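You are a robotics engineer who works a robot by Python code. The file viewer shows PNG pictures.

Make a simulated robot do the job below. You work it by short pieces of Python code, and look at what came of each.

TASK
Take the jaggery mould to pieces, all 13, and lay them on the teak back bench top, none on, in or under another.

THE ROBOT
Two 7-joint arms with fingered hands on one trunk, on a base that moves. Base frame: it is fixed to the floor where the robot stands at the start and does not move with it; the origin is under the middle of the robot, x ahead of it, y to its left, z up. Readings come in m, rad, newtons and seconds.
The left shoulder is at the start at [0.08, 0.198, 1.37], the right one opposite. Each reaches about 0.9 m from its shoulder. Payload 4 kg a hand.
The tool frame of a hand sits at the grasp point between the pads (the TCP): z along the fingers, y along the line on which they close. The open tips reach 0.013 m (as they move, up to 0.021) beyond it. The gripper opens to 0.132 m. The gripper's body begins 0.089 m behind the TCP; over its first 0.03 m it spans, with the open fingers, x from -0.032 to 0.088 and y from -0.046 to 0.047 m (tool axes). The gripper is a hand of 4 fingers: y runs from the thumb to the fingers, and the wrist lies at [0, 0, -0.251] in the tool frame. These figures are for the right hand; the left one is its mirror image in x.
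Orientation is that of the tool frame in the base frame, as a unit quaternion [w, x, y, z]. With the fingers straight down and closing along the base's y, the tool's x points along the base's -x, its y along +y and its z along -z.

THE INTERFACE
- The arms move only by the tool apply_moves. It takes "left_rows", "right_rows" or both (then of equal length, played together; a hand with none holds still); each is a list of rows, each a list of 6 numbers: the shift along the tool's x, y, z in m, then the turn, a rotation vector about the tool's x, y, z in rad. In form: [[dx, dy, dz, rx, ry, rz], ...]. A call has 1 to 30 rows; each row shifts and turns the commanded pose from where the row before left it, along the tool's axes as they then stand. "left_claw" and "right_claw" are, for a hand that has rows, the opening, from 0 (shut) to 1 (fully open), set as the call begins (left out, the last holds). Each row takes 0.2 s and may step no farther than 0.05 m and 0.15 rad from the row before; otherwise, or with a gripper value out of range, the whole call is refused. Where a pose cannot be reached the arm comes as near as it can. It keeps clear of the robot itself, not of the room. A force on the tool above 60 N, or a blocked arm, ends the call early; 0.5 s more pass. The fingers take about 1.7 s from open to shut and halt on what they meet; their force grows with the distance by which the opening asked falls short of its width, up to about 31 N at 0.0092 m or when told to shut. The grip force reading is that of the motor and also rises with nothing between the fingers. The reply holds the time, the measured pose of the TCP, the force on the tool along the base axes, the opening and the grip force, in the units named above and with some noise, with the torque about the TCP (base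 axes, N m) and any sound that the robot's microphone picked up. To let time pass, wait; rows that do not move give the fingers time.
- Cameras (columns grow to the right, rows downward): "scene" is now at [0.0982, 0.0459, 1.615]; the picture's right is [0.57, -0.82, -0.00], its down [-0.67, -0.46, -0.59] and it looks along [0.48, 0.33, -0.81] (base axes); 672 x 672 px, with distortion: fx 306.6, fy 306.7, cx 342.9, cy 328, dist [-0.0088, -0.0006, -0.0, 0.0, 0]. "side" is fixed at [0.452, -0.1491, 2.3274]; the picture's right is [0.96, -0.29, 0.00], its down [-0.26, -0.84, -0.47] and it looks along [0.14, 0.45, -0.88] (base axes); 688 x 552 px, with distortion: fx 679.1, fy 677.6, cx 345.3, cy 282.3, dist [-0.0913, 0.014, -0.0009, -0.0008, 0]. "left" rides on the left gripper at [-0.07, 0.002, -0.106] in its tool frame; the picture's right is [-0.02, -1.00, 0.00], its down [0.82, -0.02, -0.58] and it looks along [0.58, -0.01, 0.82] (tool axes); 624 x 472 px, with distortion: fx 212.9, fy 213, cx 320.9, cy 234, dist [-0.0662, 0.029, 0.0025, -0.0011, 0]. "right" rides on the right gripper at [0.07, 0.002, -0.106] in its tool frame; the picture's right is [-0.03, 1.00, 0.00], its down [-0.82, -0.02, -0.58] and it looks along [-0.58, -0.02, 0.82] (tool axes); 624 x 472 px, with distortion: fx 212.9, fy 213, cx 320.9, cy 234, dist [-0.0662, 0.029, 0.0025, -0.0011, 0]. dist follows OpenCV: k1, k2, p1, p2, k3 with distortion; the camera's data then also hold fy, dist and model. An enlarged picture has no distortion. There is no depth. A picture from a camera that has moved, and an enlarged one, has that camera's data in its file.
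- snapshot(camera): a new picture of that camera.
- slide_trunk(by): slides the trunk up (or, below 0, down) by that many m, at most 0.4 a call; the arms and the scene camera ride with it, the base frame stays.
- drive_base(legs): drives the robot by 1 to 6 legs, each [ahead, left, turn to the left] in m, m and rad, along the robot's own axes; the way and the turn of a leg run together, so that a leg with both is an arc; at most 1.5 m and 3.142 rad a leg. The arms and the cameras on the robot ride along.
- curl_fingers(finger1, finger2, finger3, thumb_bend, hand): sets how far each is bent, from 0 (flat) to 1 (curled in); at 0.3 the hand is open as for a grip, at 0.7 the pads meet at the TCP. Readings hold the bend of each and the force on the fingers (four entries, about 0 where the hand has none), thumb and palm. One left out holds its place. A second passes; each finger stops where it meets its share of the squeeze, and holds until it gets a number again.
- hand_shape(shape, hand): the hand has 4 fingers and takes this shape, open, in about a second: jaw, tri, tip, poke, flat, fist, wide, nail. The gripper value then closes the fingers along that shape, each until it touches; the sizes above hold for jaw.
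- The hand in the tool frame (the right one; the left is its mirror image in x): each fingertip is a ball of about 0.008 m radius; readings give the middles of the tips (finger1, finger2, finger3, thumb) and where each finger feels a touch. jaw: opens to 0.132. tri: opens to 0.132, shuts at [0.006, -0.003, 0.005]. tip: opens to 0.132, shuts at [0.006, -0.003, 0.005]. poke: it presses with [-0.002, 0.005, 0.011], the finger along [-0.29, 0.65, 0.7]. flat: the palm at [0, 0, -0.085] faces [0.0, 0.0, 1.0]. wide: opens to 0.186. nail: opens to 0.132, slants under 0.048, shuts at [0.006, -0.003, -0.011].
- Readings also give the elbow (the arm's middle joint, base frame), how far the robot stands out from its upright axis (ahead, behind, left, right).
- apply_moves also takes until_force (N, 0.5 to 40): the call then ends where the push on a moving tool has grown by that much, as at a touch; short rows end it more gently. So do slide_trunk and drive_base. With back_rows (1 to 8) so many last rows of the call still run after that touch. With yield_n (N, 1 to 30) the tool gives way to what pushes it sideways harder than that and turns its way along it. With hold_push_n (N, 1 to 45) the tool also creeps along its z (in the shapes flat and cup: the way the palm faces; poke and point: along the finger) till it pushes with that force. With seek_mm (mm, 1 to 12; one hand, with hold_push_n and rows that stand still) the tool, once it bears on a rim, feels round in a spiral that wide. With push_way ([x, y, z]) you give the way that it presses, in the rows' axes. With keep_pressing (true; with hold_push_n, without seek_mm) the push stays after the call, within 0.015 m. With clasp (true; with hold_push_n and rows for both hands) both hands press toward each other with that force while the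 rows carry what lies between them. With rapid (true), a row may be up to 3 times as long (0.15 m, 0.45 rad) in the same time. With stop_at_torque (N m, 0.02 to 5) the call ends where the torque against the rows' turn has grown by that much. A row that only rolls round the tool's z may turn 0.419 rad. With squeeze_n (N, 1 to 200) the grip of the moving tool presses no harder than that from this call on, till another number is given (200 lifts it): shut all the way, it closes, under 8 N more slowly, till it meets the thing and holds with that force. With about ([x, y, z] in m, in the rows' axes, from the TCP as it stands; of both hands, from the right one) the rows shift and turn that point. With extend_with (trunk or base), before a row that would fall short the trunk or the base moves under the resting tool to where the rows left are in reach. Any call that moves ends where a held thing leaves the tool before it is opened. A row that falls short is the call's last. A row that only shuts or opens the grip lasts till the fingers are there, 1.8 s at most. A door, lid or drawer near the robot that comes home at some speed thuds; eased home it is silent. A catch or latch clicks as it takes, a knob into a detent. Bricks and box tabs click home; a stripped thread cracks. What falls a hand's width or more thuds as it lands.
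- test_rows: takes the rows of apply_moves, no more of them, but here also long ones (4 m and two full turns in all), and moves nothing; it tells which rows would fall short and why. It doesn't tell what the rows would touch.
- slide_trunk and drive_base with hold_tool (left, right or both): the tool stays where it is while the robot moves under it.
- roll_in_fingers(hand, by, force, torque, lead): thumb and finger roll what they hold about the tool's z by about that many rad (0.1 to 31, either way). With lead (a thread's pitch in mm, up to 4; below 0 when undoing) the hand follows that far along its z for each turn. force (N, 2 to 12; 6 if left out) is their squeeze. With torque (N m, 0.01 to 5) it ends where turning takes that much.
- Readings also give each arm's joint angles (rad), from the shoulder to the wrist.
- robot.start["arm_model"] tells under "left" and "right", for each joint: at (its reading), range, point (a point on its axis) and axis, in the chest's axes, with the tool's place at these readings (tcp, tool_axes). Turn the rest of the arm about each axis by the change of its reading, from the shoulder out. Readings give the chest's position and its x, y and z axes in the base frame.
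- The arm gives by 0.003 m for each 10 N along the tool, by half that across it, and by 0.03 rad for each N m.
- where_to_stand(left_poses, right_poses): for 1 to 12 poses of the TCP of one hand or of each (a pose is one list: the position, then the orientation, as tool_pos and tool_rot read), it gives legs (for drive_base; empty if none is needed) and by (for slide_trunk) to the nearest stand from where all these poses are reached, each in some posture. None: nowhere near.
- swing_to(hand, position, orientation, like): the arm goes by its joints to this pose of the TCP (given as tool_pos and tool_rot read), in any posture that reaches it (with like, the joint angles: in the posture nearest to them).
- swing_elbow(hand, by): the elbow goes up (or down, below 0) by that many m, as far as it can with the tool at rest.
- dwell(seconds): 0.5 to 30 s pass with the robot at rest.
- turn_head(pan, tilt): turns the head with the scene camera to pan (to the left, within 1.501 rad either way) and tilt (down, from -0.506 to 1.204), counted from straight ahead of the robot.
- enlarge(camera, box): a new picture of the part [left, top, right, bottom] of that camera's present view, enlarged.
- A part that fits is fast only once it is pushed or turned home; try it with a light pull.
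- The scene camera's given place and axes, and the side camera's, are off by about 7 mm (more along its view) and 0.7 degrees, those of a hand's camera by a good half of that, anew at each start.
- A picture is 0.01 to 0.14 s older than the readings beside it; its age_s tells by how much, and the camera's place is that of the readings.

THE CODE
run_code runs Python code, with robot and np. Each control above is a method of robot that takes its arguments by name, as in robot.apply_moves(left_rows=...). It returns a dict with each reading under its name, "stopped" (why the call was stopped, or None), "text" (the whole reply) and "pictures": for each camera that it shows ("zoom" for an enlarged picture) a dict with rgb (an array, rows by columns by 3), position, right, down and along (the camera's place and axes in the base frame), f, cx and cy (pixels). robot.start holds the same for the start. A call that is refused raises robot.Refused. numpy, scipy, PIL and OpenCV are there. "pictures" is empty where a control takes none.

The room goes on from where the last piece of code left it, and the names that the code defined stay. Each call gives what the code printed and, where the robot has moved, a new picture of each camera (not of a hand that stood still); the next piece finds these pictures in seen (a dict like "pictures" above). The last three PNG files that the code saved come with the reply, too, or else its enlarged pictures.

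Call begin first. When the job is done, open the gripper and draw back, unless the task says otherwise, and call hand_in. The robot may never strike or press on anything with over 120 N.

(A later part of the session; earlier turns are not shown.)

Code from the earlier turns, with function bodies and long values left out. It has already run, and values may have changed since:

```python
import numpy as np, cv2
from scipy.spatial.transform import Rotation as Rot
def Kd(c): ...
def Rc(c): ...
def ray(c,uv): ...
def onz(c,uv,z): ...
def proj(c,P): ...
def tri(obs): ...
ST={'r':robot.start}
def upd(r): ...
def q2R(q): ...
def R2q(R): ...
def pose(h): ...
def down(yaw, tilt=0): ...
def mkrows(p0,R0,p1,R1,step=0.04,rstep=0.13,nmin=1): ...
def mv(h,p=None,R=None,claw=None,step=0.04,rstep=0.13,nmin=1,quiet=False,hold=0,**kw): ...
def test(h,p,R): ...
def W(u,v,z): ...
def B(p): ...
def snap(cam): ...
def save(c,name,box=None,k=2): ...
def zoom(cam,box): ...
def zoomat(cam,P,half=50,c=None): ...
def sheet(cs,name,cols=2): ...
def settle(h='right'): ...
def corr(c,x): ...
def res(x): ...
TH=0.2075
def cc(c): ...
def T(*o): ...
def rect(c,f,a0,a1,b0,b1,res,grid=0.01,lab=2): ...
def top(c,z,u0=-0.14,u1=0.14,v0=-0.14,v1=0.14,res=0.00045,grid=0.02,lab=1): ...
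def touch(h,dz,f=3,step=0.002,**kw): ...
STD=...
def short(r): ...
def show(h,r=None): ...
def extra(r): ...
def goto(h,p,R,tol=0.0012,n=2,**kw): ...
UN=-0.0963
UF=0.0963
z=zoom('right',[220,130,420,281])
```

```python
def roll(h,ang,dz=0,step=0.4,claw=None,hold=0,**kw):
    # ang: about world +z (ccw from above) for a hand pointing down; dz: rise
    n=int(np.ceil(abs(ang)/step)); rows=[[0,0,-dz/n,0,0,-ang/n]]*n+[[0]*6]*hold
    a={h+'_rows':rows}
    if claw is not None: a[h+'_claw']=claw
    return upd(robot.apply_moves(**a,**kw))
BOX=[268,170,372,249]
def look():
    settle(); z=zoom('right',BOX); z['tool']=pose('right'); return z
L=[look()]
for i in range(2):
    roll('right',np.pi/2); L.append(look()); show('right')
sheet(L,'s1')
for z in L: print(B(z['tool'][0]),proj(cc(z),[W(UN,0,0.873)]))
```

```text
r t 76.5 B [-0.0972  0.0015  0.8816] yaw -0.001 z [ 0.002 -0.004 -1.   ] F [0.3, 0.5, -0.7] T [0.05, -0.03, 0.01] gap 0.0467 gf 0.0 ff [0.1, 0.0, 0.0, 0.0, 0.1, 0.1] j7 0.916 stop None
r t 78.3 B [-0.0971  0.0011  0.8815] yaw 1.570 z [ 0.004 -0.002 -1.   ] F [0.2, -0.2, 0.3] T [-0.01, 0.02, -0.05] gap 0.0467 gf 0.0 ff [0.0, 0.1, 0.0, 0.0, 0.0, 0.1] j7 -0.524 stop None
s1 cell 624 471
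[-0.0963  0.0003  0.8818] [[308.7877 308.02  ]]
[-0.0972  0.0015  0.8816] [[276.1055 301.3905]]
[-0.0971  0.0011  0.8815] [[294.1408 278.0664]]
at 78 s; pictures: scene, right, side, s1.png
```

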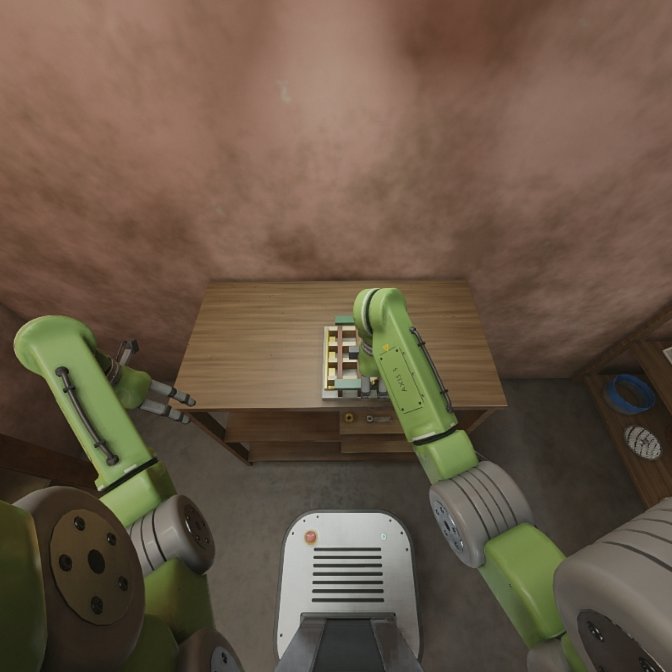

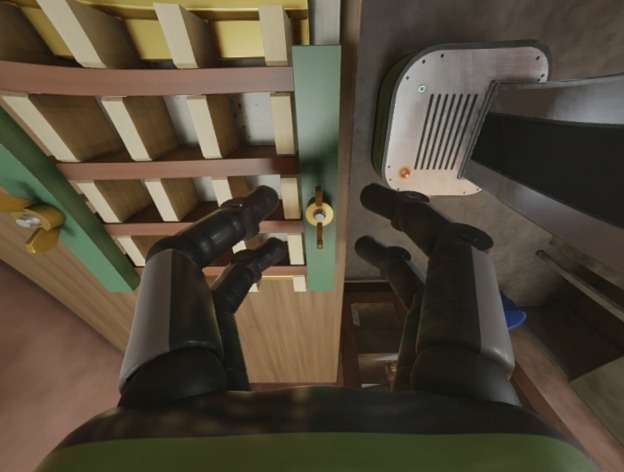

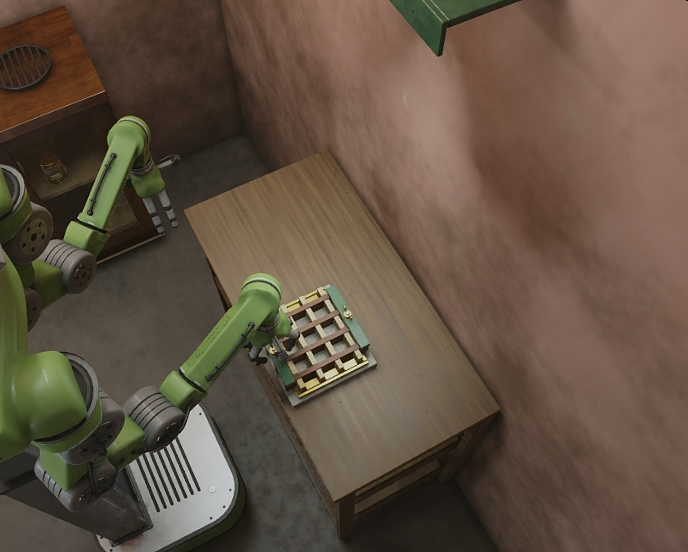

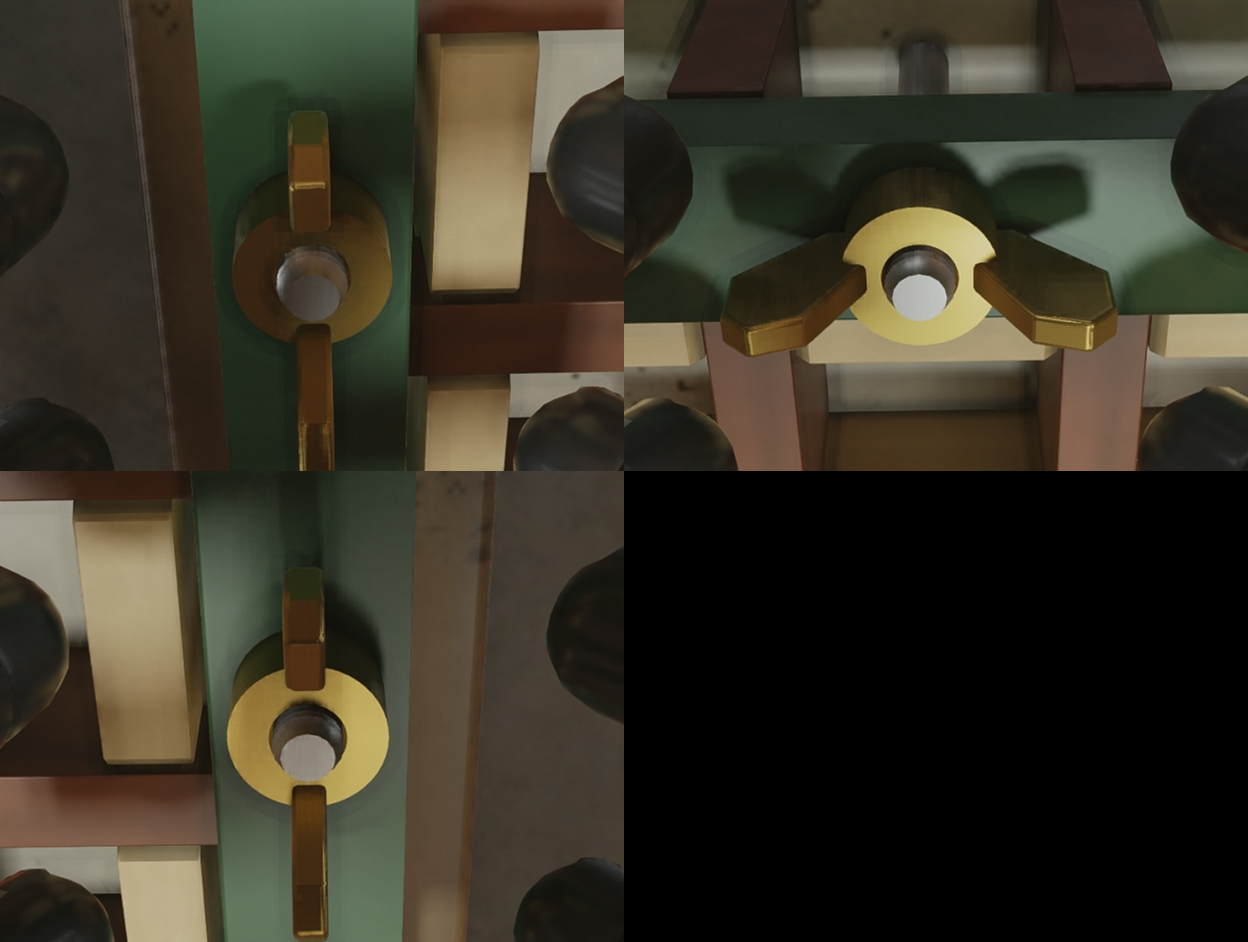

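```python
roll('right',-np.pi)
goto('right',W(-0.0965,0.0003,0.8805),down(TH-1.5708))
r=upd(robot.apply_moves(right_rows=[[0]*6]*3,right_claw=0.0,squeeze_n=16)); show('right'); print(r['right_fingertips'])
L=[look()]
for i in range(4):
    r=roll('right',0.1,step=0.05,stop_at_torque=0.8); show('right')
    if r['stopped']: break
L.append(look()); show('right'); print(ST['r']['right_fingertips'])
sheet(L,'s1')
```

```text
r t 83.1 B [-0.0954 -0.0002  0.8794] yaw -1.571 z [-0.004  0.005 -1.   ] F [-0.3, 0.4, -0.4] T [0.03, 0.01, 0.01] gap 0.0467 gf 0.0 ff [0.0, 0.1, 0.0, 0.0, 0.0, 0.0] j7 2.201 stop None
r t 85.8 B [-0.0955 -0.0002  0.8791] yaw -1.573 z [-0.004  0.005 -1.   ] F [0.6, 0.6, -0.5] T [0.03, 0.0, -0.02] gap 0.0023 gf 15.8 ff [11.5, 12.0, 12.6, 0.0, 10.9, 0.0] j7 2.203 stop None
[[0.0181, 0.0061, 0.0038], [-0.0175, 0.0062, 0.0044], [-0.0172, -0.0075, 0.0046], [0.0176, -0.0083, 0.0036]]
r t 87.0 B [-0.0955 -0.0001  0.8791] yaw -1.475 z [-0.005  0.003 -1.   ] F [0.0, -0.4, 0.2] T [-0.02, -0.04, -0.1] gap 0.0023 gf 16.3 ff [14.4, 13.8, 15.7, 0.0, 12.3, 0.0] j7 2.121 stop None
r t 87.6 B [-0.0954 -0.0001  0.8791] yaw -1.374 z [ 0.001  0.001 -1.   ] F [-1.4, 0.8, 0.2] T [0.0, 0.02, -0.12] gap 0.0023 gf 15.9 ff [14.1, 14.0, 15.8, 0.0, 12.6, 0.1] j7 2.042 stop None
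r t 88.3 B [-0.0954 -0.0001  0.8793] yaw -1.278 z [-0.003  0.003 -1.   ] F [-0.1, 2.1, 0.3] T [0.01, -0.02, -0.06] gap 0.0024 gf 15.6 ff [14.3, 14.0, 14.8, 0.0, 12.2, 0.0] j7 1.955 stop None
r t 88.9 B [-0.0954  0.      0.8794] yaw -1.175 z [-0.001 -0.002 -1.   ] F [-0.4, 1.3, 0.1] T [0.0, 0.0, -0.01] gap 0.0024 gf 16.0 ff [14.2, 13.7, 14.5, 0.1, 12.1, 0.0] j7 1.873 stop None
r t 89.4 B [-0.0954  0.      0.8794] yaw -1.172 z [-0.001 -0.002 -1.   ] F [-1.0, 2.4, 0.4] T [0.03, 0.0, -0.03] gap 0.0024 gf 16.0 ff [13.9, 13.9, 14.6, 0.0, 12.5, 0.1] j7 1.873 stop None
[[0.0181, 0.0061, 0.0038], [-0.0175, 0.0062, 0.0044], [-0.0172, -0.0075, 0.0046], [0.0176, -0.0083, 0.0036]]
s1 cell 624 471
at 89 s; pictures: scene, right, side, s1.png
```

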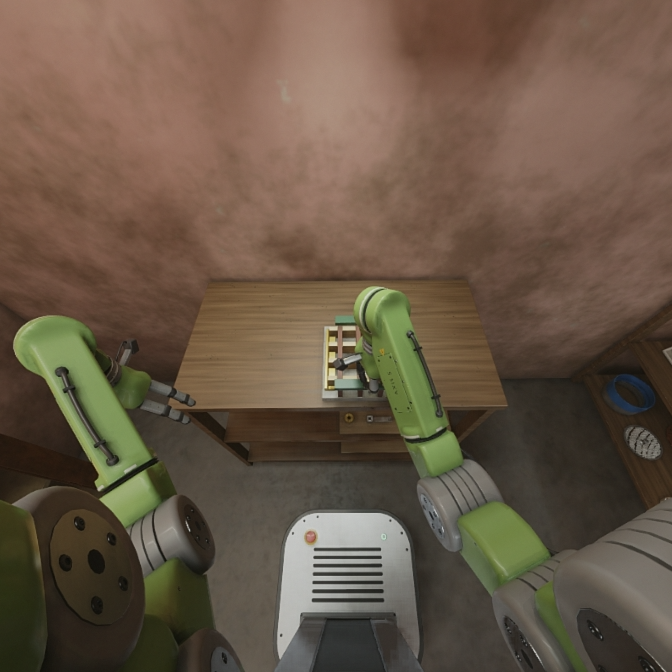

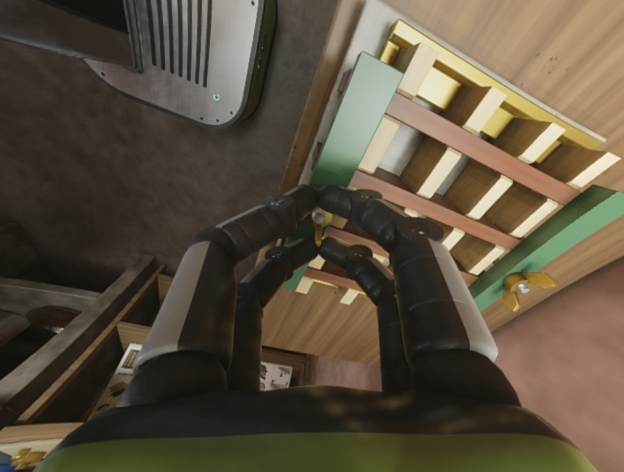

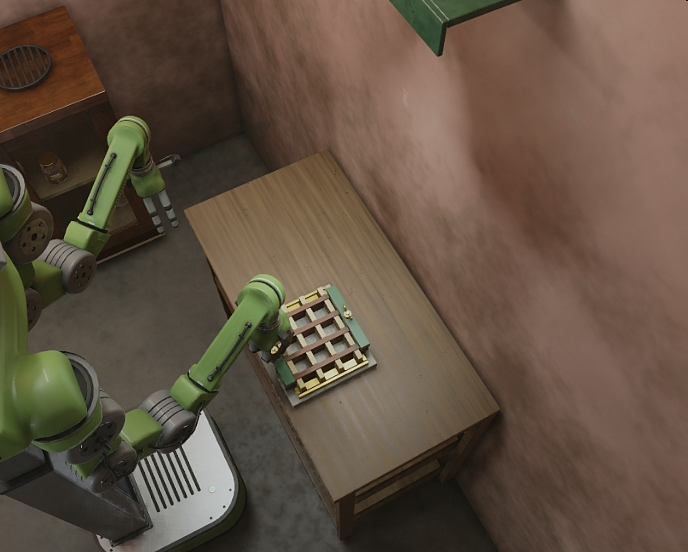

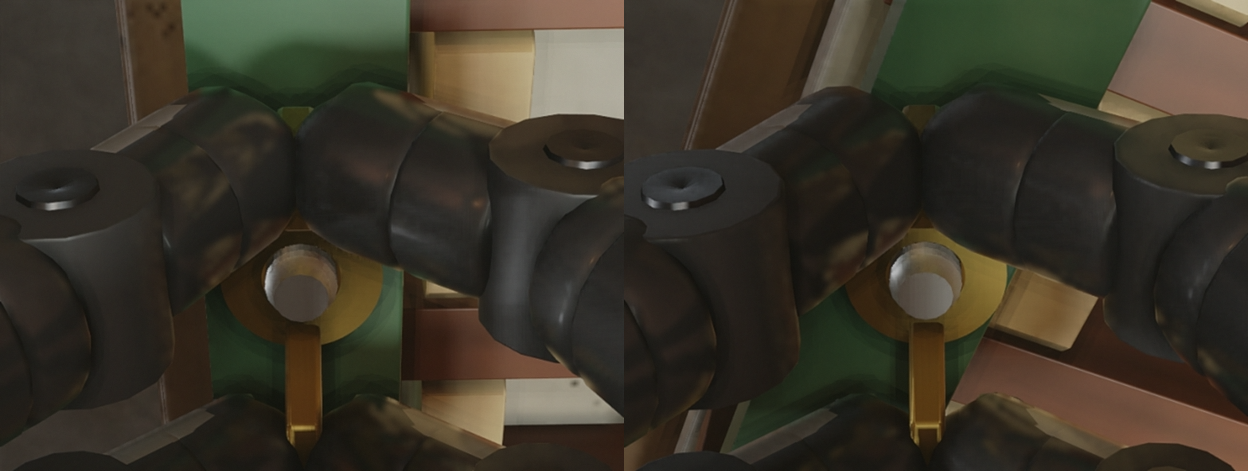

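```python
r=roll('right',2.745,dz=0.0006,step=0.25,stop_at_torque=0.5); show('right')
def grip(h,n,rows=2):
    return upd(robot.apply_moves(**{h+'_rows':[[0]*6]*rows,h+'_claw':0.0},squeeze_n=n))
def openh(h,c,rows=1):
    return upd(robot.apply_moves(**{h+'_rows':[[0]*6]*rows,h+'_claw':c}))
L=[]
openh('right',0.33); L.append(look()); show('right')
def stroke(dz,sq=9,pull=False):
    roll('right',-np.pi)
    grip('right',sq)
    r=roll('right',np.pi,dz=dz,step=0.35,stop_at_torque=0.5); r=settle(); show('right')
    return r
for i in range(3):
    stroke(0.0007)
    openh('right',0.33); L.append(look())
sheet(L,'s1')
for z in L: print(B(z['tool'][0]))
```

```text
r t 91.9 B [-0.0965  0.0005  0.8815] yaw 1.580 z [-0.003  0.    -1.   ] F [-4.8, 3.3, 0.1] T [-0.01, 0.01, -0.06] gap 0.0026 gf 16.3 ff [14.9, 15.0, 14.1, 0.0, 12.1, 0.0] j7 -0.579 stop None
r t 94.7 B [-0.0967  0.0002  0.881 ] yaw 1.584 z [-0.004  0.002 -1.   ] F [0.4, -0.1, 0.2] T [0.0, 0.01, 0.04] gap 0.0444 gf 0.1 ff [0.0, 0.1, 0.0, 0.0, 0.0, 0.1] j7 -0.583 stop None
r t 102.2 B [-0.0967  0.0003  0.8816] yaw 1.581 z [-0.001  0.002 -1.   ] F [-2.7, 0.2, -1.3] T [-0.01, 0.03, -0.06] gap 0.0016 gf 9.0 ff [8.7, 8.9, 7.6, 0.0, 6.8, 0.0] j7 -0.585 stop None
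r t 111.5 B [-0.0962  0.0023  0.8845] yaw 1.580 z [-0.008  0.006 -1.   ] F [-1.1, 2.6, 0.3] T [0.05, -0.02, 0.0] gap 0.0007 gf 8.6 ff [8.1, 8.5, 8.3, 0.1, 7.0, 0.0] j7 -0.583 stop None
r t 121.2 B [-0.0962  0.0008  0.884 ] yaw 1.579 z [-0.006  0.001 -1.   ] F [-3.2, 2.7, 0.2] T [0.0, 0.02, 0.0] gap 0.0017 gf 8.8 ff [8.9, 7.5, 7.1, 0.1, 7.1, 0.1] j7 -0.581 stop None
s1 cell 624 471
[-0.0967  0.0002  0.881 ]
[-0.0956  0.0008  0.8826]
[-0.0957  0.0001  0.884 ]
[-0.0965  0.0011  0.8838]
at 124 s; pictures: scene, right, side, s1.png
```

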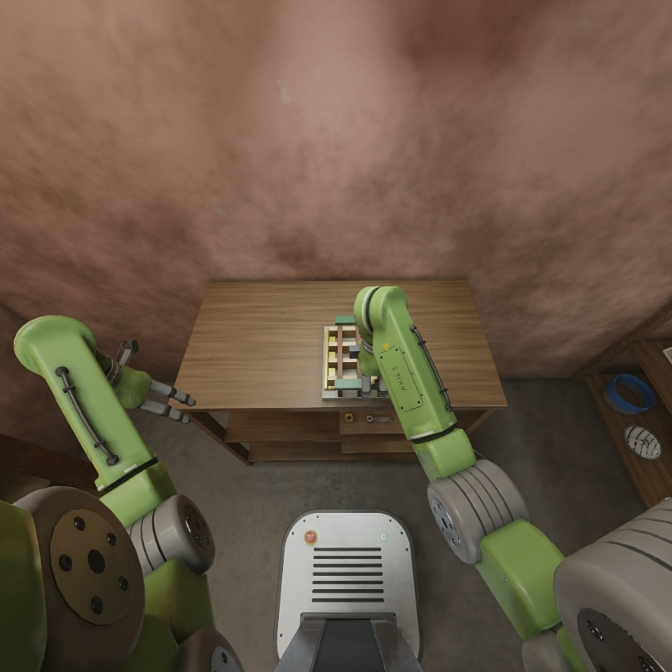

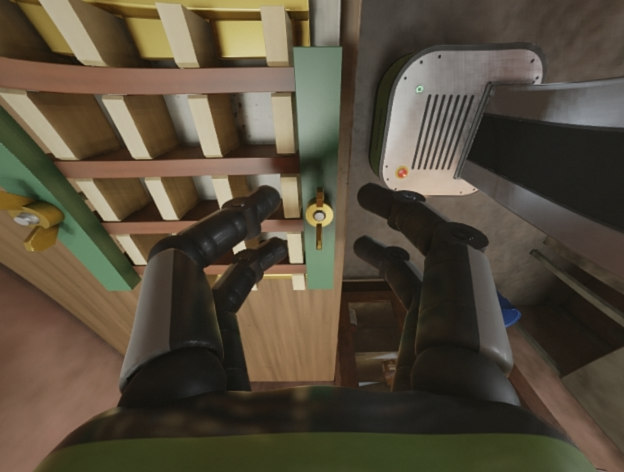

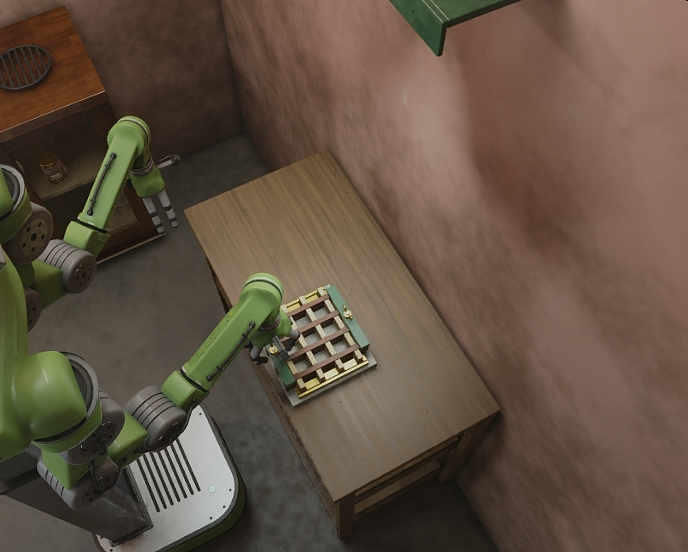

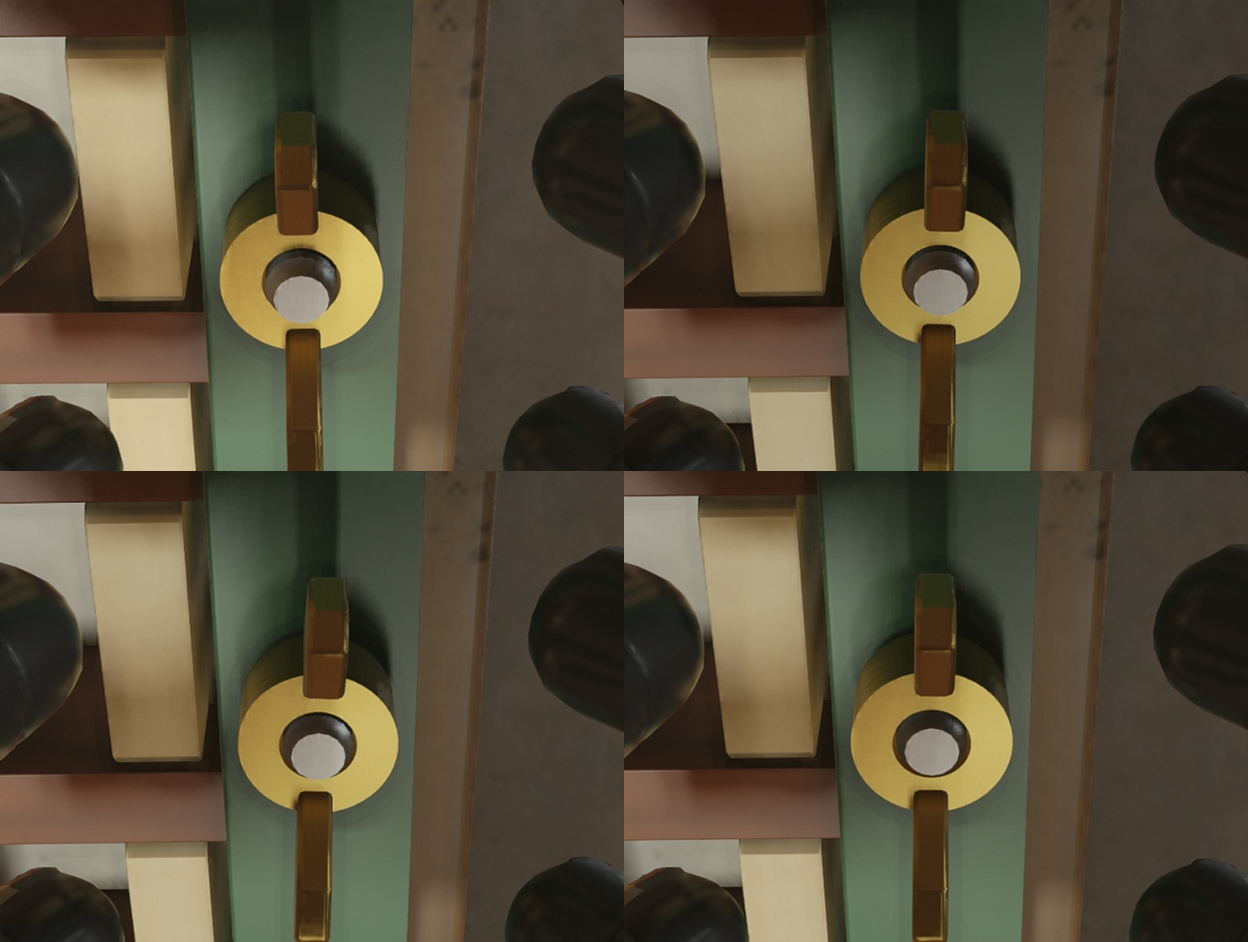

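```python
def avgpose(h,n=2):
    ps=[];Rs=[]
    for i in range(n):
        settle(); p,R=pose(h); ps.append(p); Rs.append(R)
    return np.mean(ps,0),Rot.concatenate(Rs).mean()
def nudge(h,p,R,tol=0.0008,n=1):
    p0,R0=avgpose(h,n)
    if np.linalg.norm(p0-p)>tol or (R0.inv()*R).magnitude()>0.012:
        upd(robot.apply_moves(**{h+'_rows':mkrows(p0,R0,p,R,0.01)}))
def pulltest(h,d=0.004,f=3):
    z0=pose(h)[0][2]
    r=upd(robot.apply_moves(**{h+'_rows':[[0,0,-0.0005,0,0,0]]*int(d/0.0005)+[[0]*6]},until_force=f))
    return (not r['stopped']),pose(h)[0][2]-z0,r
def unscrew(N,n,pitch=0.00125):
    for i in range(n):
        roll('right',-np.pi)
        nudge('right',W(N['u'],N['v'],N['z0']+N['k']*pitch/2),down(TH-1.5708))
        g=grip('right',9)
        r=roll('right',np.pi,dz=pitch/2,step=0.35,stop_at_torque=0.5); N['k']+=1
        r=settle(); F=r['right_contact_force']
        if g['right_finger_force']<5 or min(np.array(r['right_finger forces'])[[0,1,2,4]])<1: print('odd grip'); show('right'); return 'odd'
        free,dz,r2=pulltest('right')
        print(N['k'],B(r['right_tool_pos']),'F',F,'gap',r['right_finger_gap'],'pull',free,round(dz,4),r2['right_contact_force']); extra(r); extra(r2)
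        if free: return 'free'
        upd(robot.apply_moves(right_rows=[[0,0,max(0,dz),0,0,0]]))
        openh('right',0.33)
    return 'on'
N1=dict(u=-0.0965,v=0.0003,z0=0.8800,k=4)
print(unscrew(N1,8))
sheet([look()],'s1',1)
```

```text
5 [-0.0964  0.0009  0.8825] F [0.2, 3.2, -0.3] gap 0.0 pull False 0.0 [-0.5, 3.6, -0.7]
6 [-0.0968 -0.0001  0.8843] F [1.4, 2.2, -2.3] gap 0.0 pull False -0.0001 [2.2, 1.5, -0.3]
7 [-0.0967 -0.0006  0.8845] F [4.0, -1.0, 0.6] gap 0.0 pull False 0.0002 [2.7, 0.1, -1.0]
8 [-0.0961 -0.0001  0.8842] F [0.6, -1.2, -0.9] gap 0.0002 pull False 0.0001 [-2.2, 0.3, 0.0]
9 [-0.096   0.0002  0.8879] F [0.4, 1.0, -1.3] gap 0.0005 pull True 0.0045 [-0.3, -0.6, -0.3]
free
s1 cell 624 471
at 183 s; pictures: scene, right, side, s1.png
```

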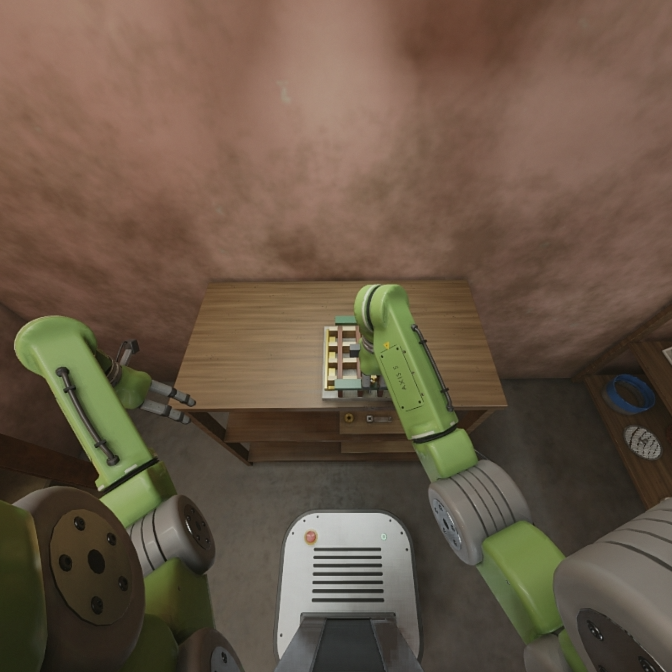

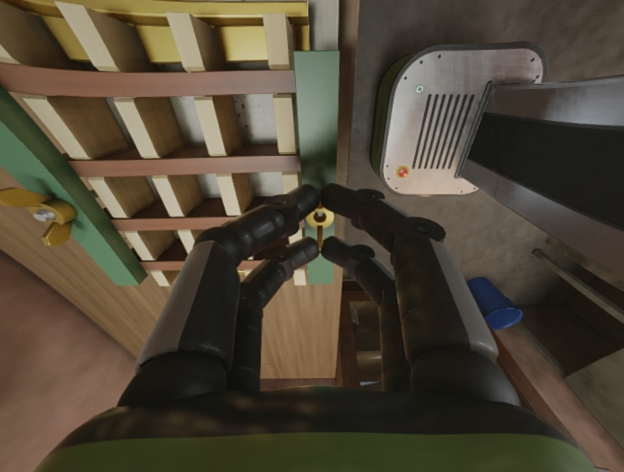

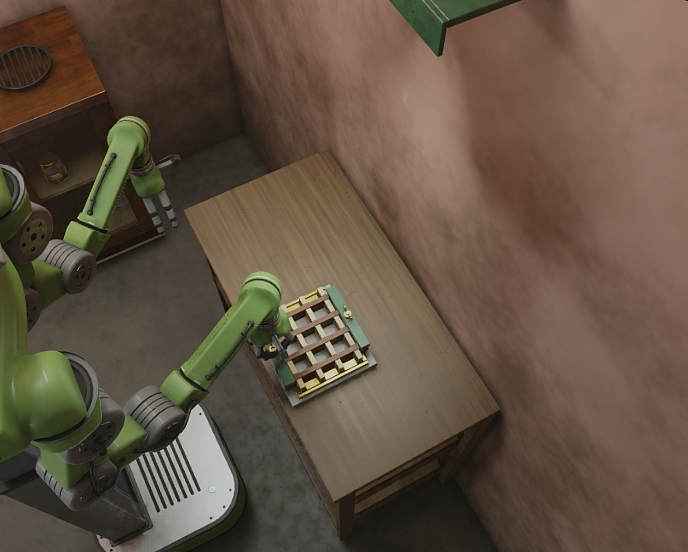

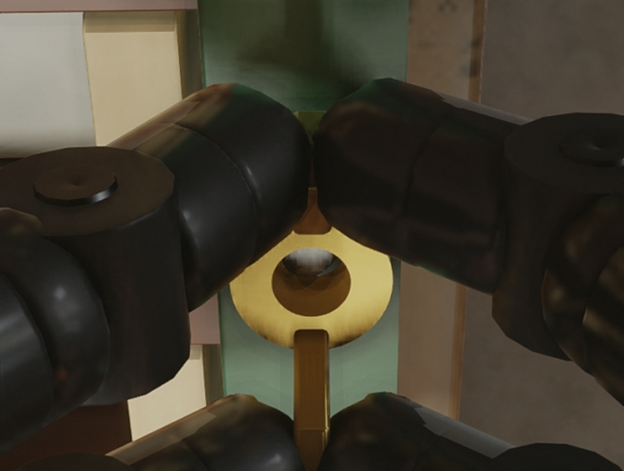

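```python
r=mv('right',pose('right')[0]+[0,0,0.02],step=0.002,until_force=4)
if not r['stopped']:
    mv('right',pose('right')[0]+[0,0,0.03],step=0.01)
    mv('right',W(-0.055,0.19,0.93),down(TH),step=0.02)
    L=[look()]
    goto('right',W(-0.055,0.19,0.815),down(TH),step=0.02)
    r=touch('right',0.02,f=2,step=0.001); L.append(look()); show('right')
    sheet(L,'s1')
```

```text
r t 185.5 B [-0.0969 -0.0001  0.9113] yaw 1.574 z [-0.001  0.002 -1.   ] F [-0.2, 0.4, 0.0] T [-0.03, 0.02, 0.04] gap 0.0004 gf 9.1 ff [8.6, 7.0, 7.0, 0.1, 8.5, 0.0] j7 -0.634 stop None
r t 186.7 B [-0.0987 -0.0004  0.9429] yaw 1.574 z [-0.001  0.002 -1.   ] F [-0.7, 0.2, -0.3] T [0.02, -0.02, -0.02] gap 0.0004 gf 8.8 ff [8.6, 7.0, 7.1, 0.1, 8.5, 0.0] j7 -0.712 stop None
r t 190.0 B [-0.0531  0.1906  0.9265] yaw -0.007 z [ 0.  0. -1.] F [0.3, -0.5, -1.0] T [0.04, -0.02, 0.01] gap 0.0004 gf 8.8 ff [8.5, 7.0, 7.1, 0.0, 8.4, 0.0] j7 1.164 stop None
r t 193.9 B [-0.0544  0.1901  0.8155] yaw 0.001 z [-0.002 -0.002 -1.   ] F [-0.2, 1.1, -0.4] T [0.01, 0.03, 0.0] gap 0.0 gf 8.9 ff [8.8, 7.1, 7.0, 0.1, 8.8, 0.0] j7 1.484 stop None
r t 196.8 B [-0.0543  0.1897  0.8052] yaw 0.003 z [-0.004  0.    -1.   ] F [-0.1, -0.1, 0.8] T [-0.01, 0.03, 0.02] gap 0.0 gf 9.1 ff [9.0, 7.1, 7.2, 0.0, 9.0, 0.1] j7 1.508 stop stopped in row 12 (right hand): the force on the tool changed by as much as was asked; the commanded pose now lies on the row's line, as far along as the tool got
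r t 197.3 B [-0.0543  0.1897  0.8052] yaw 0.003 z [-0.004 -0.002 -1.   ] F [-0.6, 0.5, 0.3] T [0.0, -0.03, -0.04] gap 0.0 gf 8.8 ff [8.9, 7.1, 7.1, 0.0, 9.0, 0.0] j7 1.508 stop None
s1 cell 624 471
at 197 s; pictures: scene, right, side, s1.png
```

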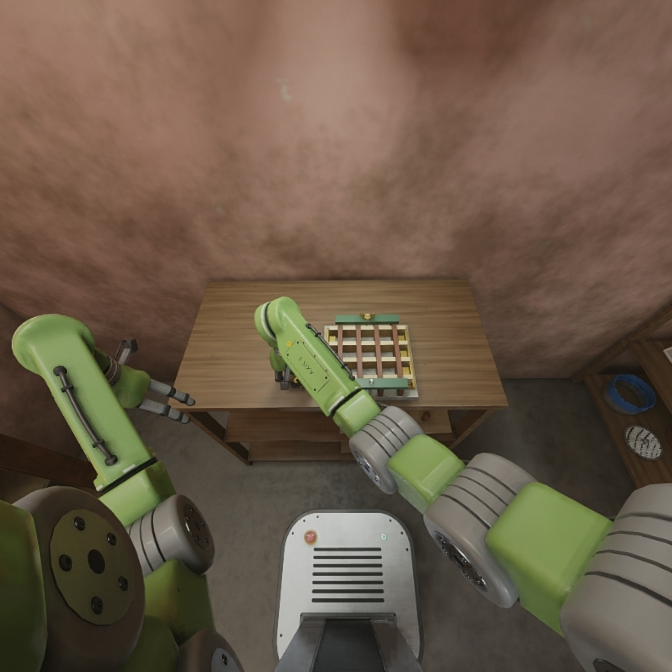

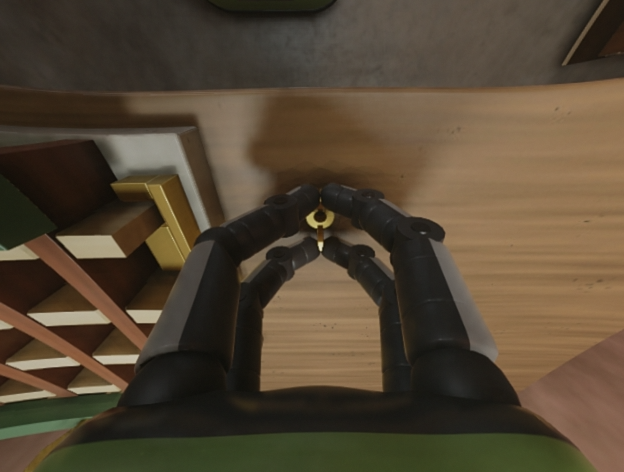

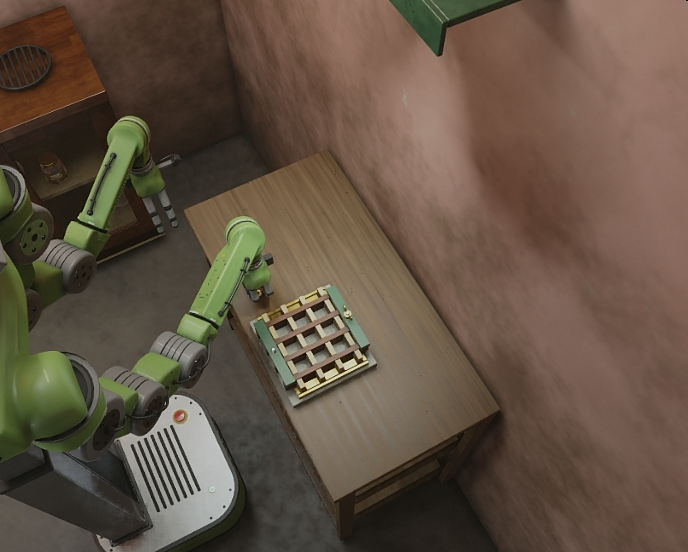

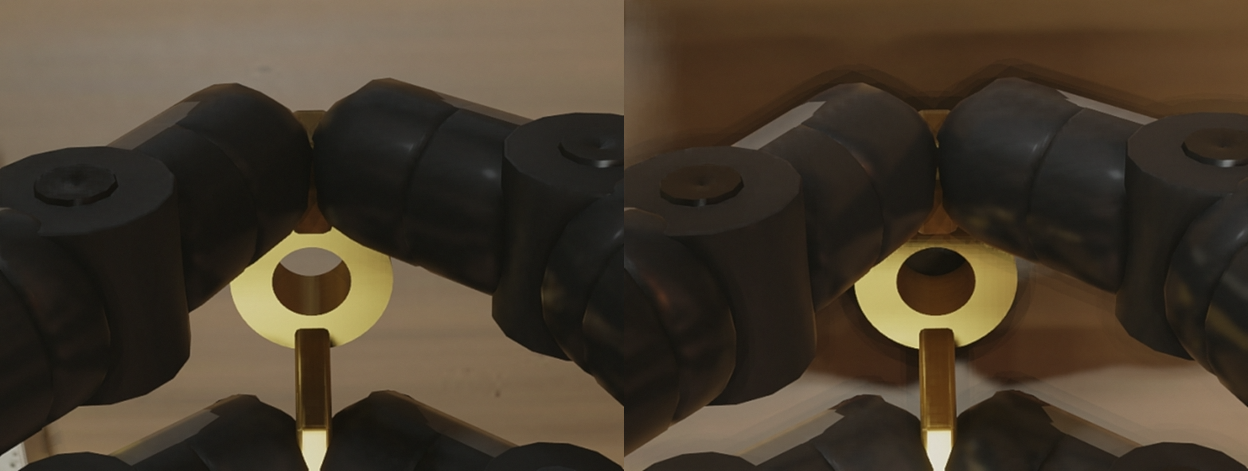

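```python
r=touch('right',0.004,f=3,step=0.0005)
openh('right',0.2); show('right')
mv('right',W(-0.055,0.19,0.94),down(TH),step=0.02)
c=snap('right'); save(c,'s2',k=1.5)
mv('right',W(0.0,0.05,0.94),down(TH),claw=0.33)
print(test('right',W(UF,0,0.93),down(TH-1.5708)))
goto('right',W(UF,0,0.925),down(TH-1.5708))
L=[look()]
goto('right',W(UF,0,0.881),down(TH-1.5708),step=0.01)
L.append(look())
for i in range(2):
    roll('right',np.pi/2); L.append(look()); show('right')
sheet(L,'s1')
for z in L: print(B(z['tool'][0]))
```

```text
r t 198.7 B [-0.0538  0.1896  0.8052] yaw 0.003 z [-0.004  0.    -1.   ] F [0.2, 0.0, 0.9] T [-0.03, 0.0, 0.03] gap 0.0 gf 9.2 ff [9.0, 7.0, 7.1, 0.0, 9.2, 0.0] j7 1.508 stop stopped in row 4 (right hand): the force on the tool changed by as much as was asked; the commanded pose now lies on the row's line, as far along as the tool got
r t 200.0 B [-0.0544  0.1898  0.8046] yaw 0.003 z [-0.002 -0.002 -1.   ] F [0.8, -0.1, 0.0] T [0.0, 0.04, 0.0] gap 0.0261 gf 0.0 ff [0.0, 0.0, 0.0, 0.0, 0.0, 0.0] j7 1.51 stop None
r t 201.9 B [-0.055   0.1891  0.9406] yaw -0.009 z [ 0.004  0.002 -1.   ] F [0.9, -0.5, -0.1] T [0.04, 0.03, -0.02] gap 0.0263 gf 0.1 ff [0.1, 0.0, 0.0, 0.1, 0.0, 0.0] j7 1.075 stop None
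r t 203.2 B [-0.0012  0.0505  0.9409] yaw 0.003 z [ 0.002  0.002 -1.   ] F [0.3, -0.2, -0.5] T [-0.02, 0.02, -0.04] gap 0.0431 gf 0.1 ff [0.1, 0.1, 0.0, 0.1, 0.0, 0.1] j7 0.796 stop None
every row is in reach
right fingertips at the last pose, as now bent (base frame): [[0.694, 0.532, 0.923], [0.701, 0.497, 0.924], [0.643, 0.485, 0.924], [0.635, 0.52, 0.924]]
r t 208.8 B [ 0.0975 -0.0019  0.924 ] yaw -1.571 z [ 0.003 -0.    -1.   ] F [-0.5, 0.4, 0.4] T [0.0, 0.0, -0.03] gap 0.0431 gf 0.1 ff [0.1, 0.0, 0.1, 0.0, 0.0, 0.0] j7 2.456 stop None
r t 213.0 B [0.0956 0.0015 0.8813] yaw -1.570 z [-0.001  0.004 -1.   ] F [0.1, -0.5, -0.4] T [0.01, -0.02, 0.0] gap 0.0431 gf 0.1 ff [0.1, 0.0, 0.0, 0.0, 0.1, 0.1] j7 2.564 stop None
r t 215.2 B [0.0943 0.0012 0.882 ] yaw 0.001 z [-0.004  0.002 -1.   ] F [-1.1, -0.1, 0.2] T [-0.04, -0.01, 0.02] gap 0.0431 gf 0.1 ff [0.0, 0.0, 0.0, 0.0, 0.0, 0.0] j7 1.007 stop None
r t 217.0 B [0.096  0.0014 0.8797] yaw 1.576 z [ 0.003  0.003 -1.   ] F [-0.7, -1.2, -0.3] T [0.02, 0.02, -0.01] gap 0.0431 gf 0.0 ff [0.0, 0.1, 0.0, 0.0, 0.0, 0.1] j7 -0.536 stop None
s1 cell 624 471
[ 0.0977 -0.002   0.9241]
[0.0956 0.0014 0.8812]
[0.0943 0.0012 0.882 ]
[0.096  0.0014 0.8797]
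at 217 s; pictures: scene, right, side, s2.png, s1.png
```

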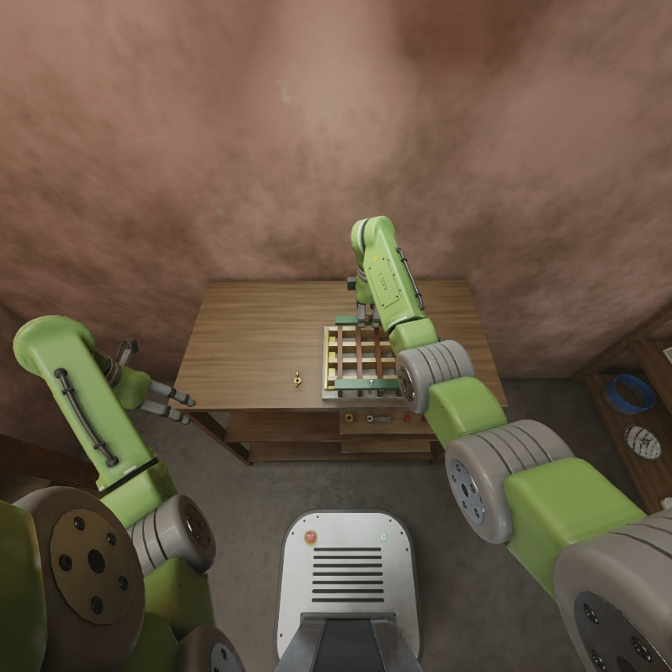

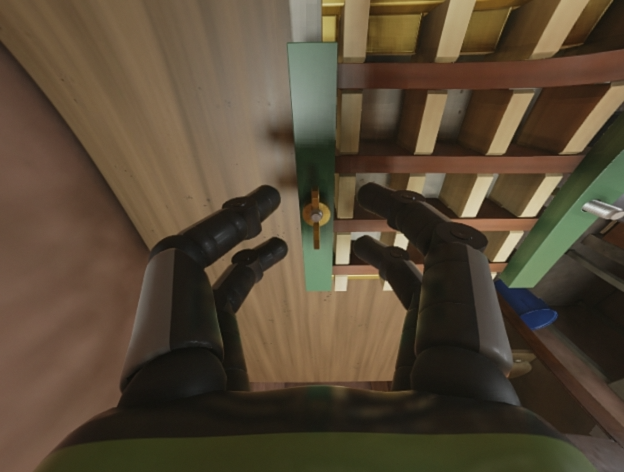

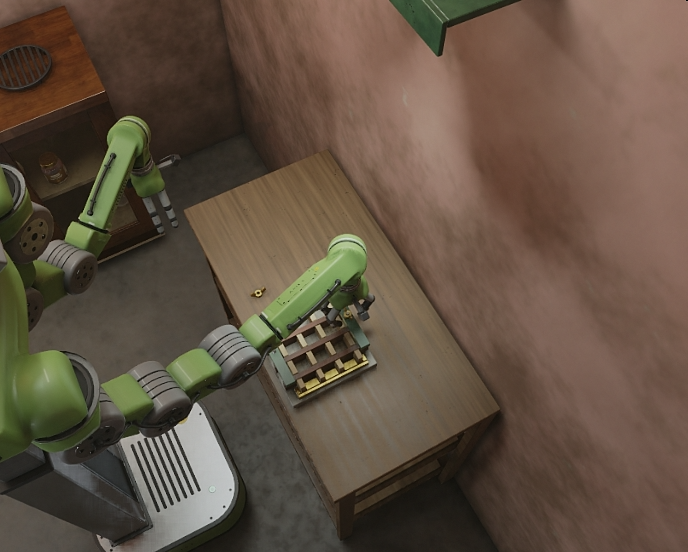

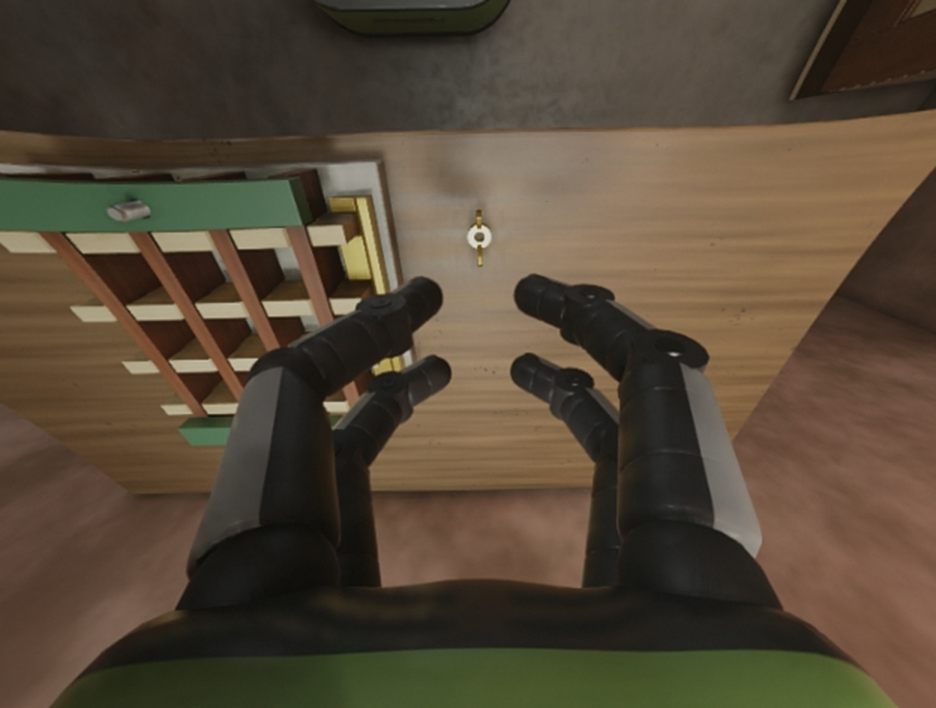

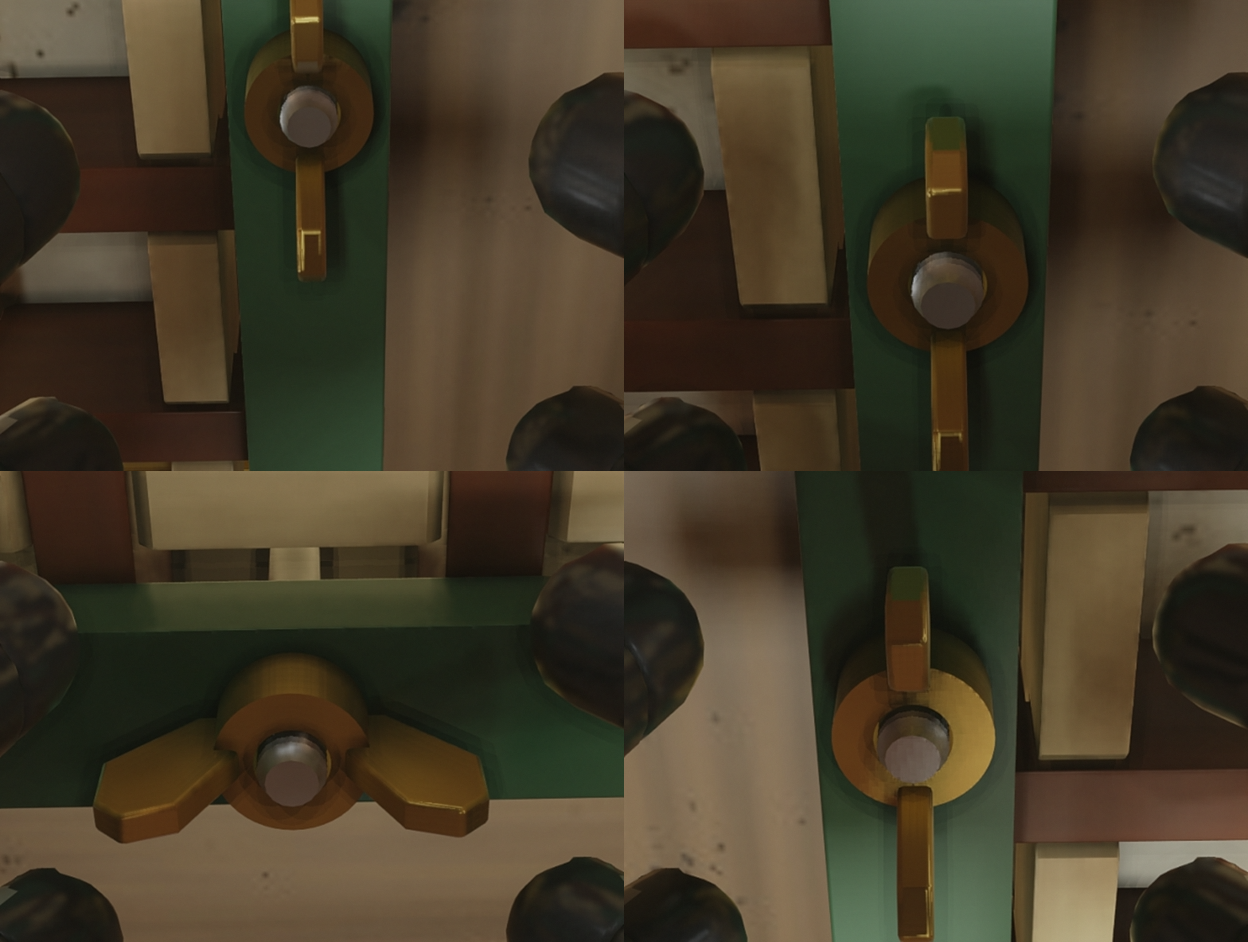

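```python
N2=dict(u=0.0975,v=-0.0003,z0=0.8800,k=0)
roll('right',-np.pi)
nudge('right',W(N2['u'],N2['v'],0.880),down(TH-1.5708)); nudge('right',W(N2['u'],N2['v'],0.880),down(TH-1.5708)); settle(); show('right')
grip('right',16,3); show('right')
r=roll('right',0.4,step=0.05,stop_at_torque=0.7); show('right')
if not r['stopped']:
    r=roll('right',np.pi-0.4,dz=0.0006,step=0.25,stop_at_torque=0.5); show('right')
    N2['k']=1
    openh('right',0.33); L=[look()]
    res_=unscrew(N2,6); print(res_)
    L.append(look()); sheet(L,'s1')
```

```text
r t 221.7 B [ 0.0986 -0.0008  0.8807] yaw -1.570 z [-0.001  0.002 -1.   ] F [-0.1, -0.5, -0.4] T [0.03, 0.0, 0.03] gap 0.0431 gf 0.1 ff [0.1, 0.0, 0.0, 0.1, 0.0, 0.1] j7 2.576 stop None
r t 224.7 B [ 0.0989 -0.0002  0.8804] yaw -1.570 z [-0.001  0.002 -1.   ] F [3.1, 1.6, -0.7] T [0.09, -0.05, -0.02] gap 0.0017 gf 16.0 ff [15.0, 14.6, 13.1, 0.1, 13.3, 0.0] j7 2.574 stop None
r t 226.8 B [0.0988 0.0001 0.8805] yaw -1.175 z [-0.003  0.003 -1.   ] F [3.7, 1.5, 0.0] T [0.03, -0.03, -0.07] gap 0.0016 gf 16.4 ff [16.3, 13.7, 13.3, 0.1, 13.2, 0.0] j7 2.18 stop None
r t 229.3 B [0.0968 0.0012 0.8787] yaw 1.566 z [-0.003 -0.003 -1.   ] F [-2.9, 0.6, 0.3] T [0.0, 0.04, -0.05] gap 0.0016 gf 15.9 ff [15.5, 13.0, 13.2, 0.1, 14.1, 0.0] j7 -0.531 stop None
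2 [ 0.0978 -0.0006  0.8824] F [-0.6, -3.9, -2.5] gap 0.0001 pull False -0.0001 [-0.2, -2.4, 0.2]
3 [ 0.0964 -0.0008  0.8811] F [2.1, 3.1, -2.7] gap 0.0 pull False -0.0002 [-0.9, 0.4, -0.4]
4 [ 0.098  -0.0003  0.8823] F [1.9, -0.5, 1.4] gap 0.0 pull False 0.0002 [2.6, -0.4, 1.0]
5 [ 0.0979 -0.0023  0.8838] F [-5.6, -2.3, -0.5] gap 0.0016 pull False -0.0001 [-4.0, -3.1, 0.6]
6 [ 0.0967 -0.001   0.8837] F [-1.4, 0.7, 2.3] gap 0.0013 pull False 0.0002 [-0.8, 0.2, -0.5]
7 [ 0.097  -0.0005  0.8822] F [-0.9, -2.2, -0.7] gap 0.0016 pull False 0.0001 [-0.9, -0.8, -0.6]
on
s1 cell 624 471
at 302 s; pictures: scene, right, side, s1.png
```

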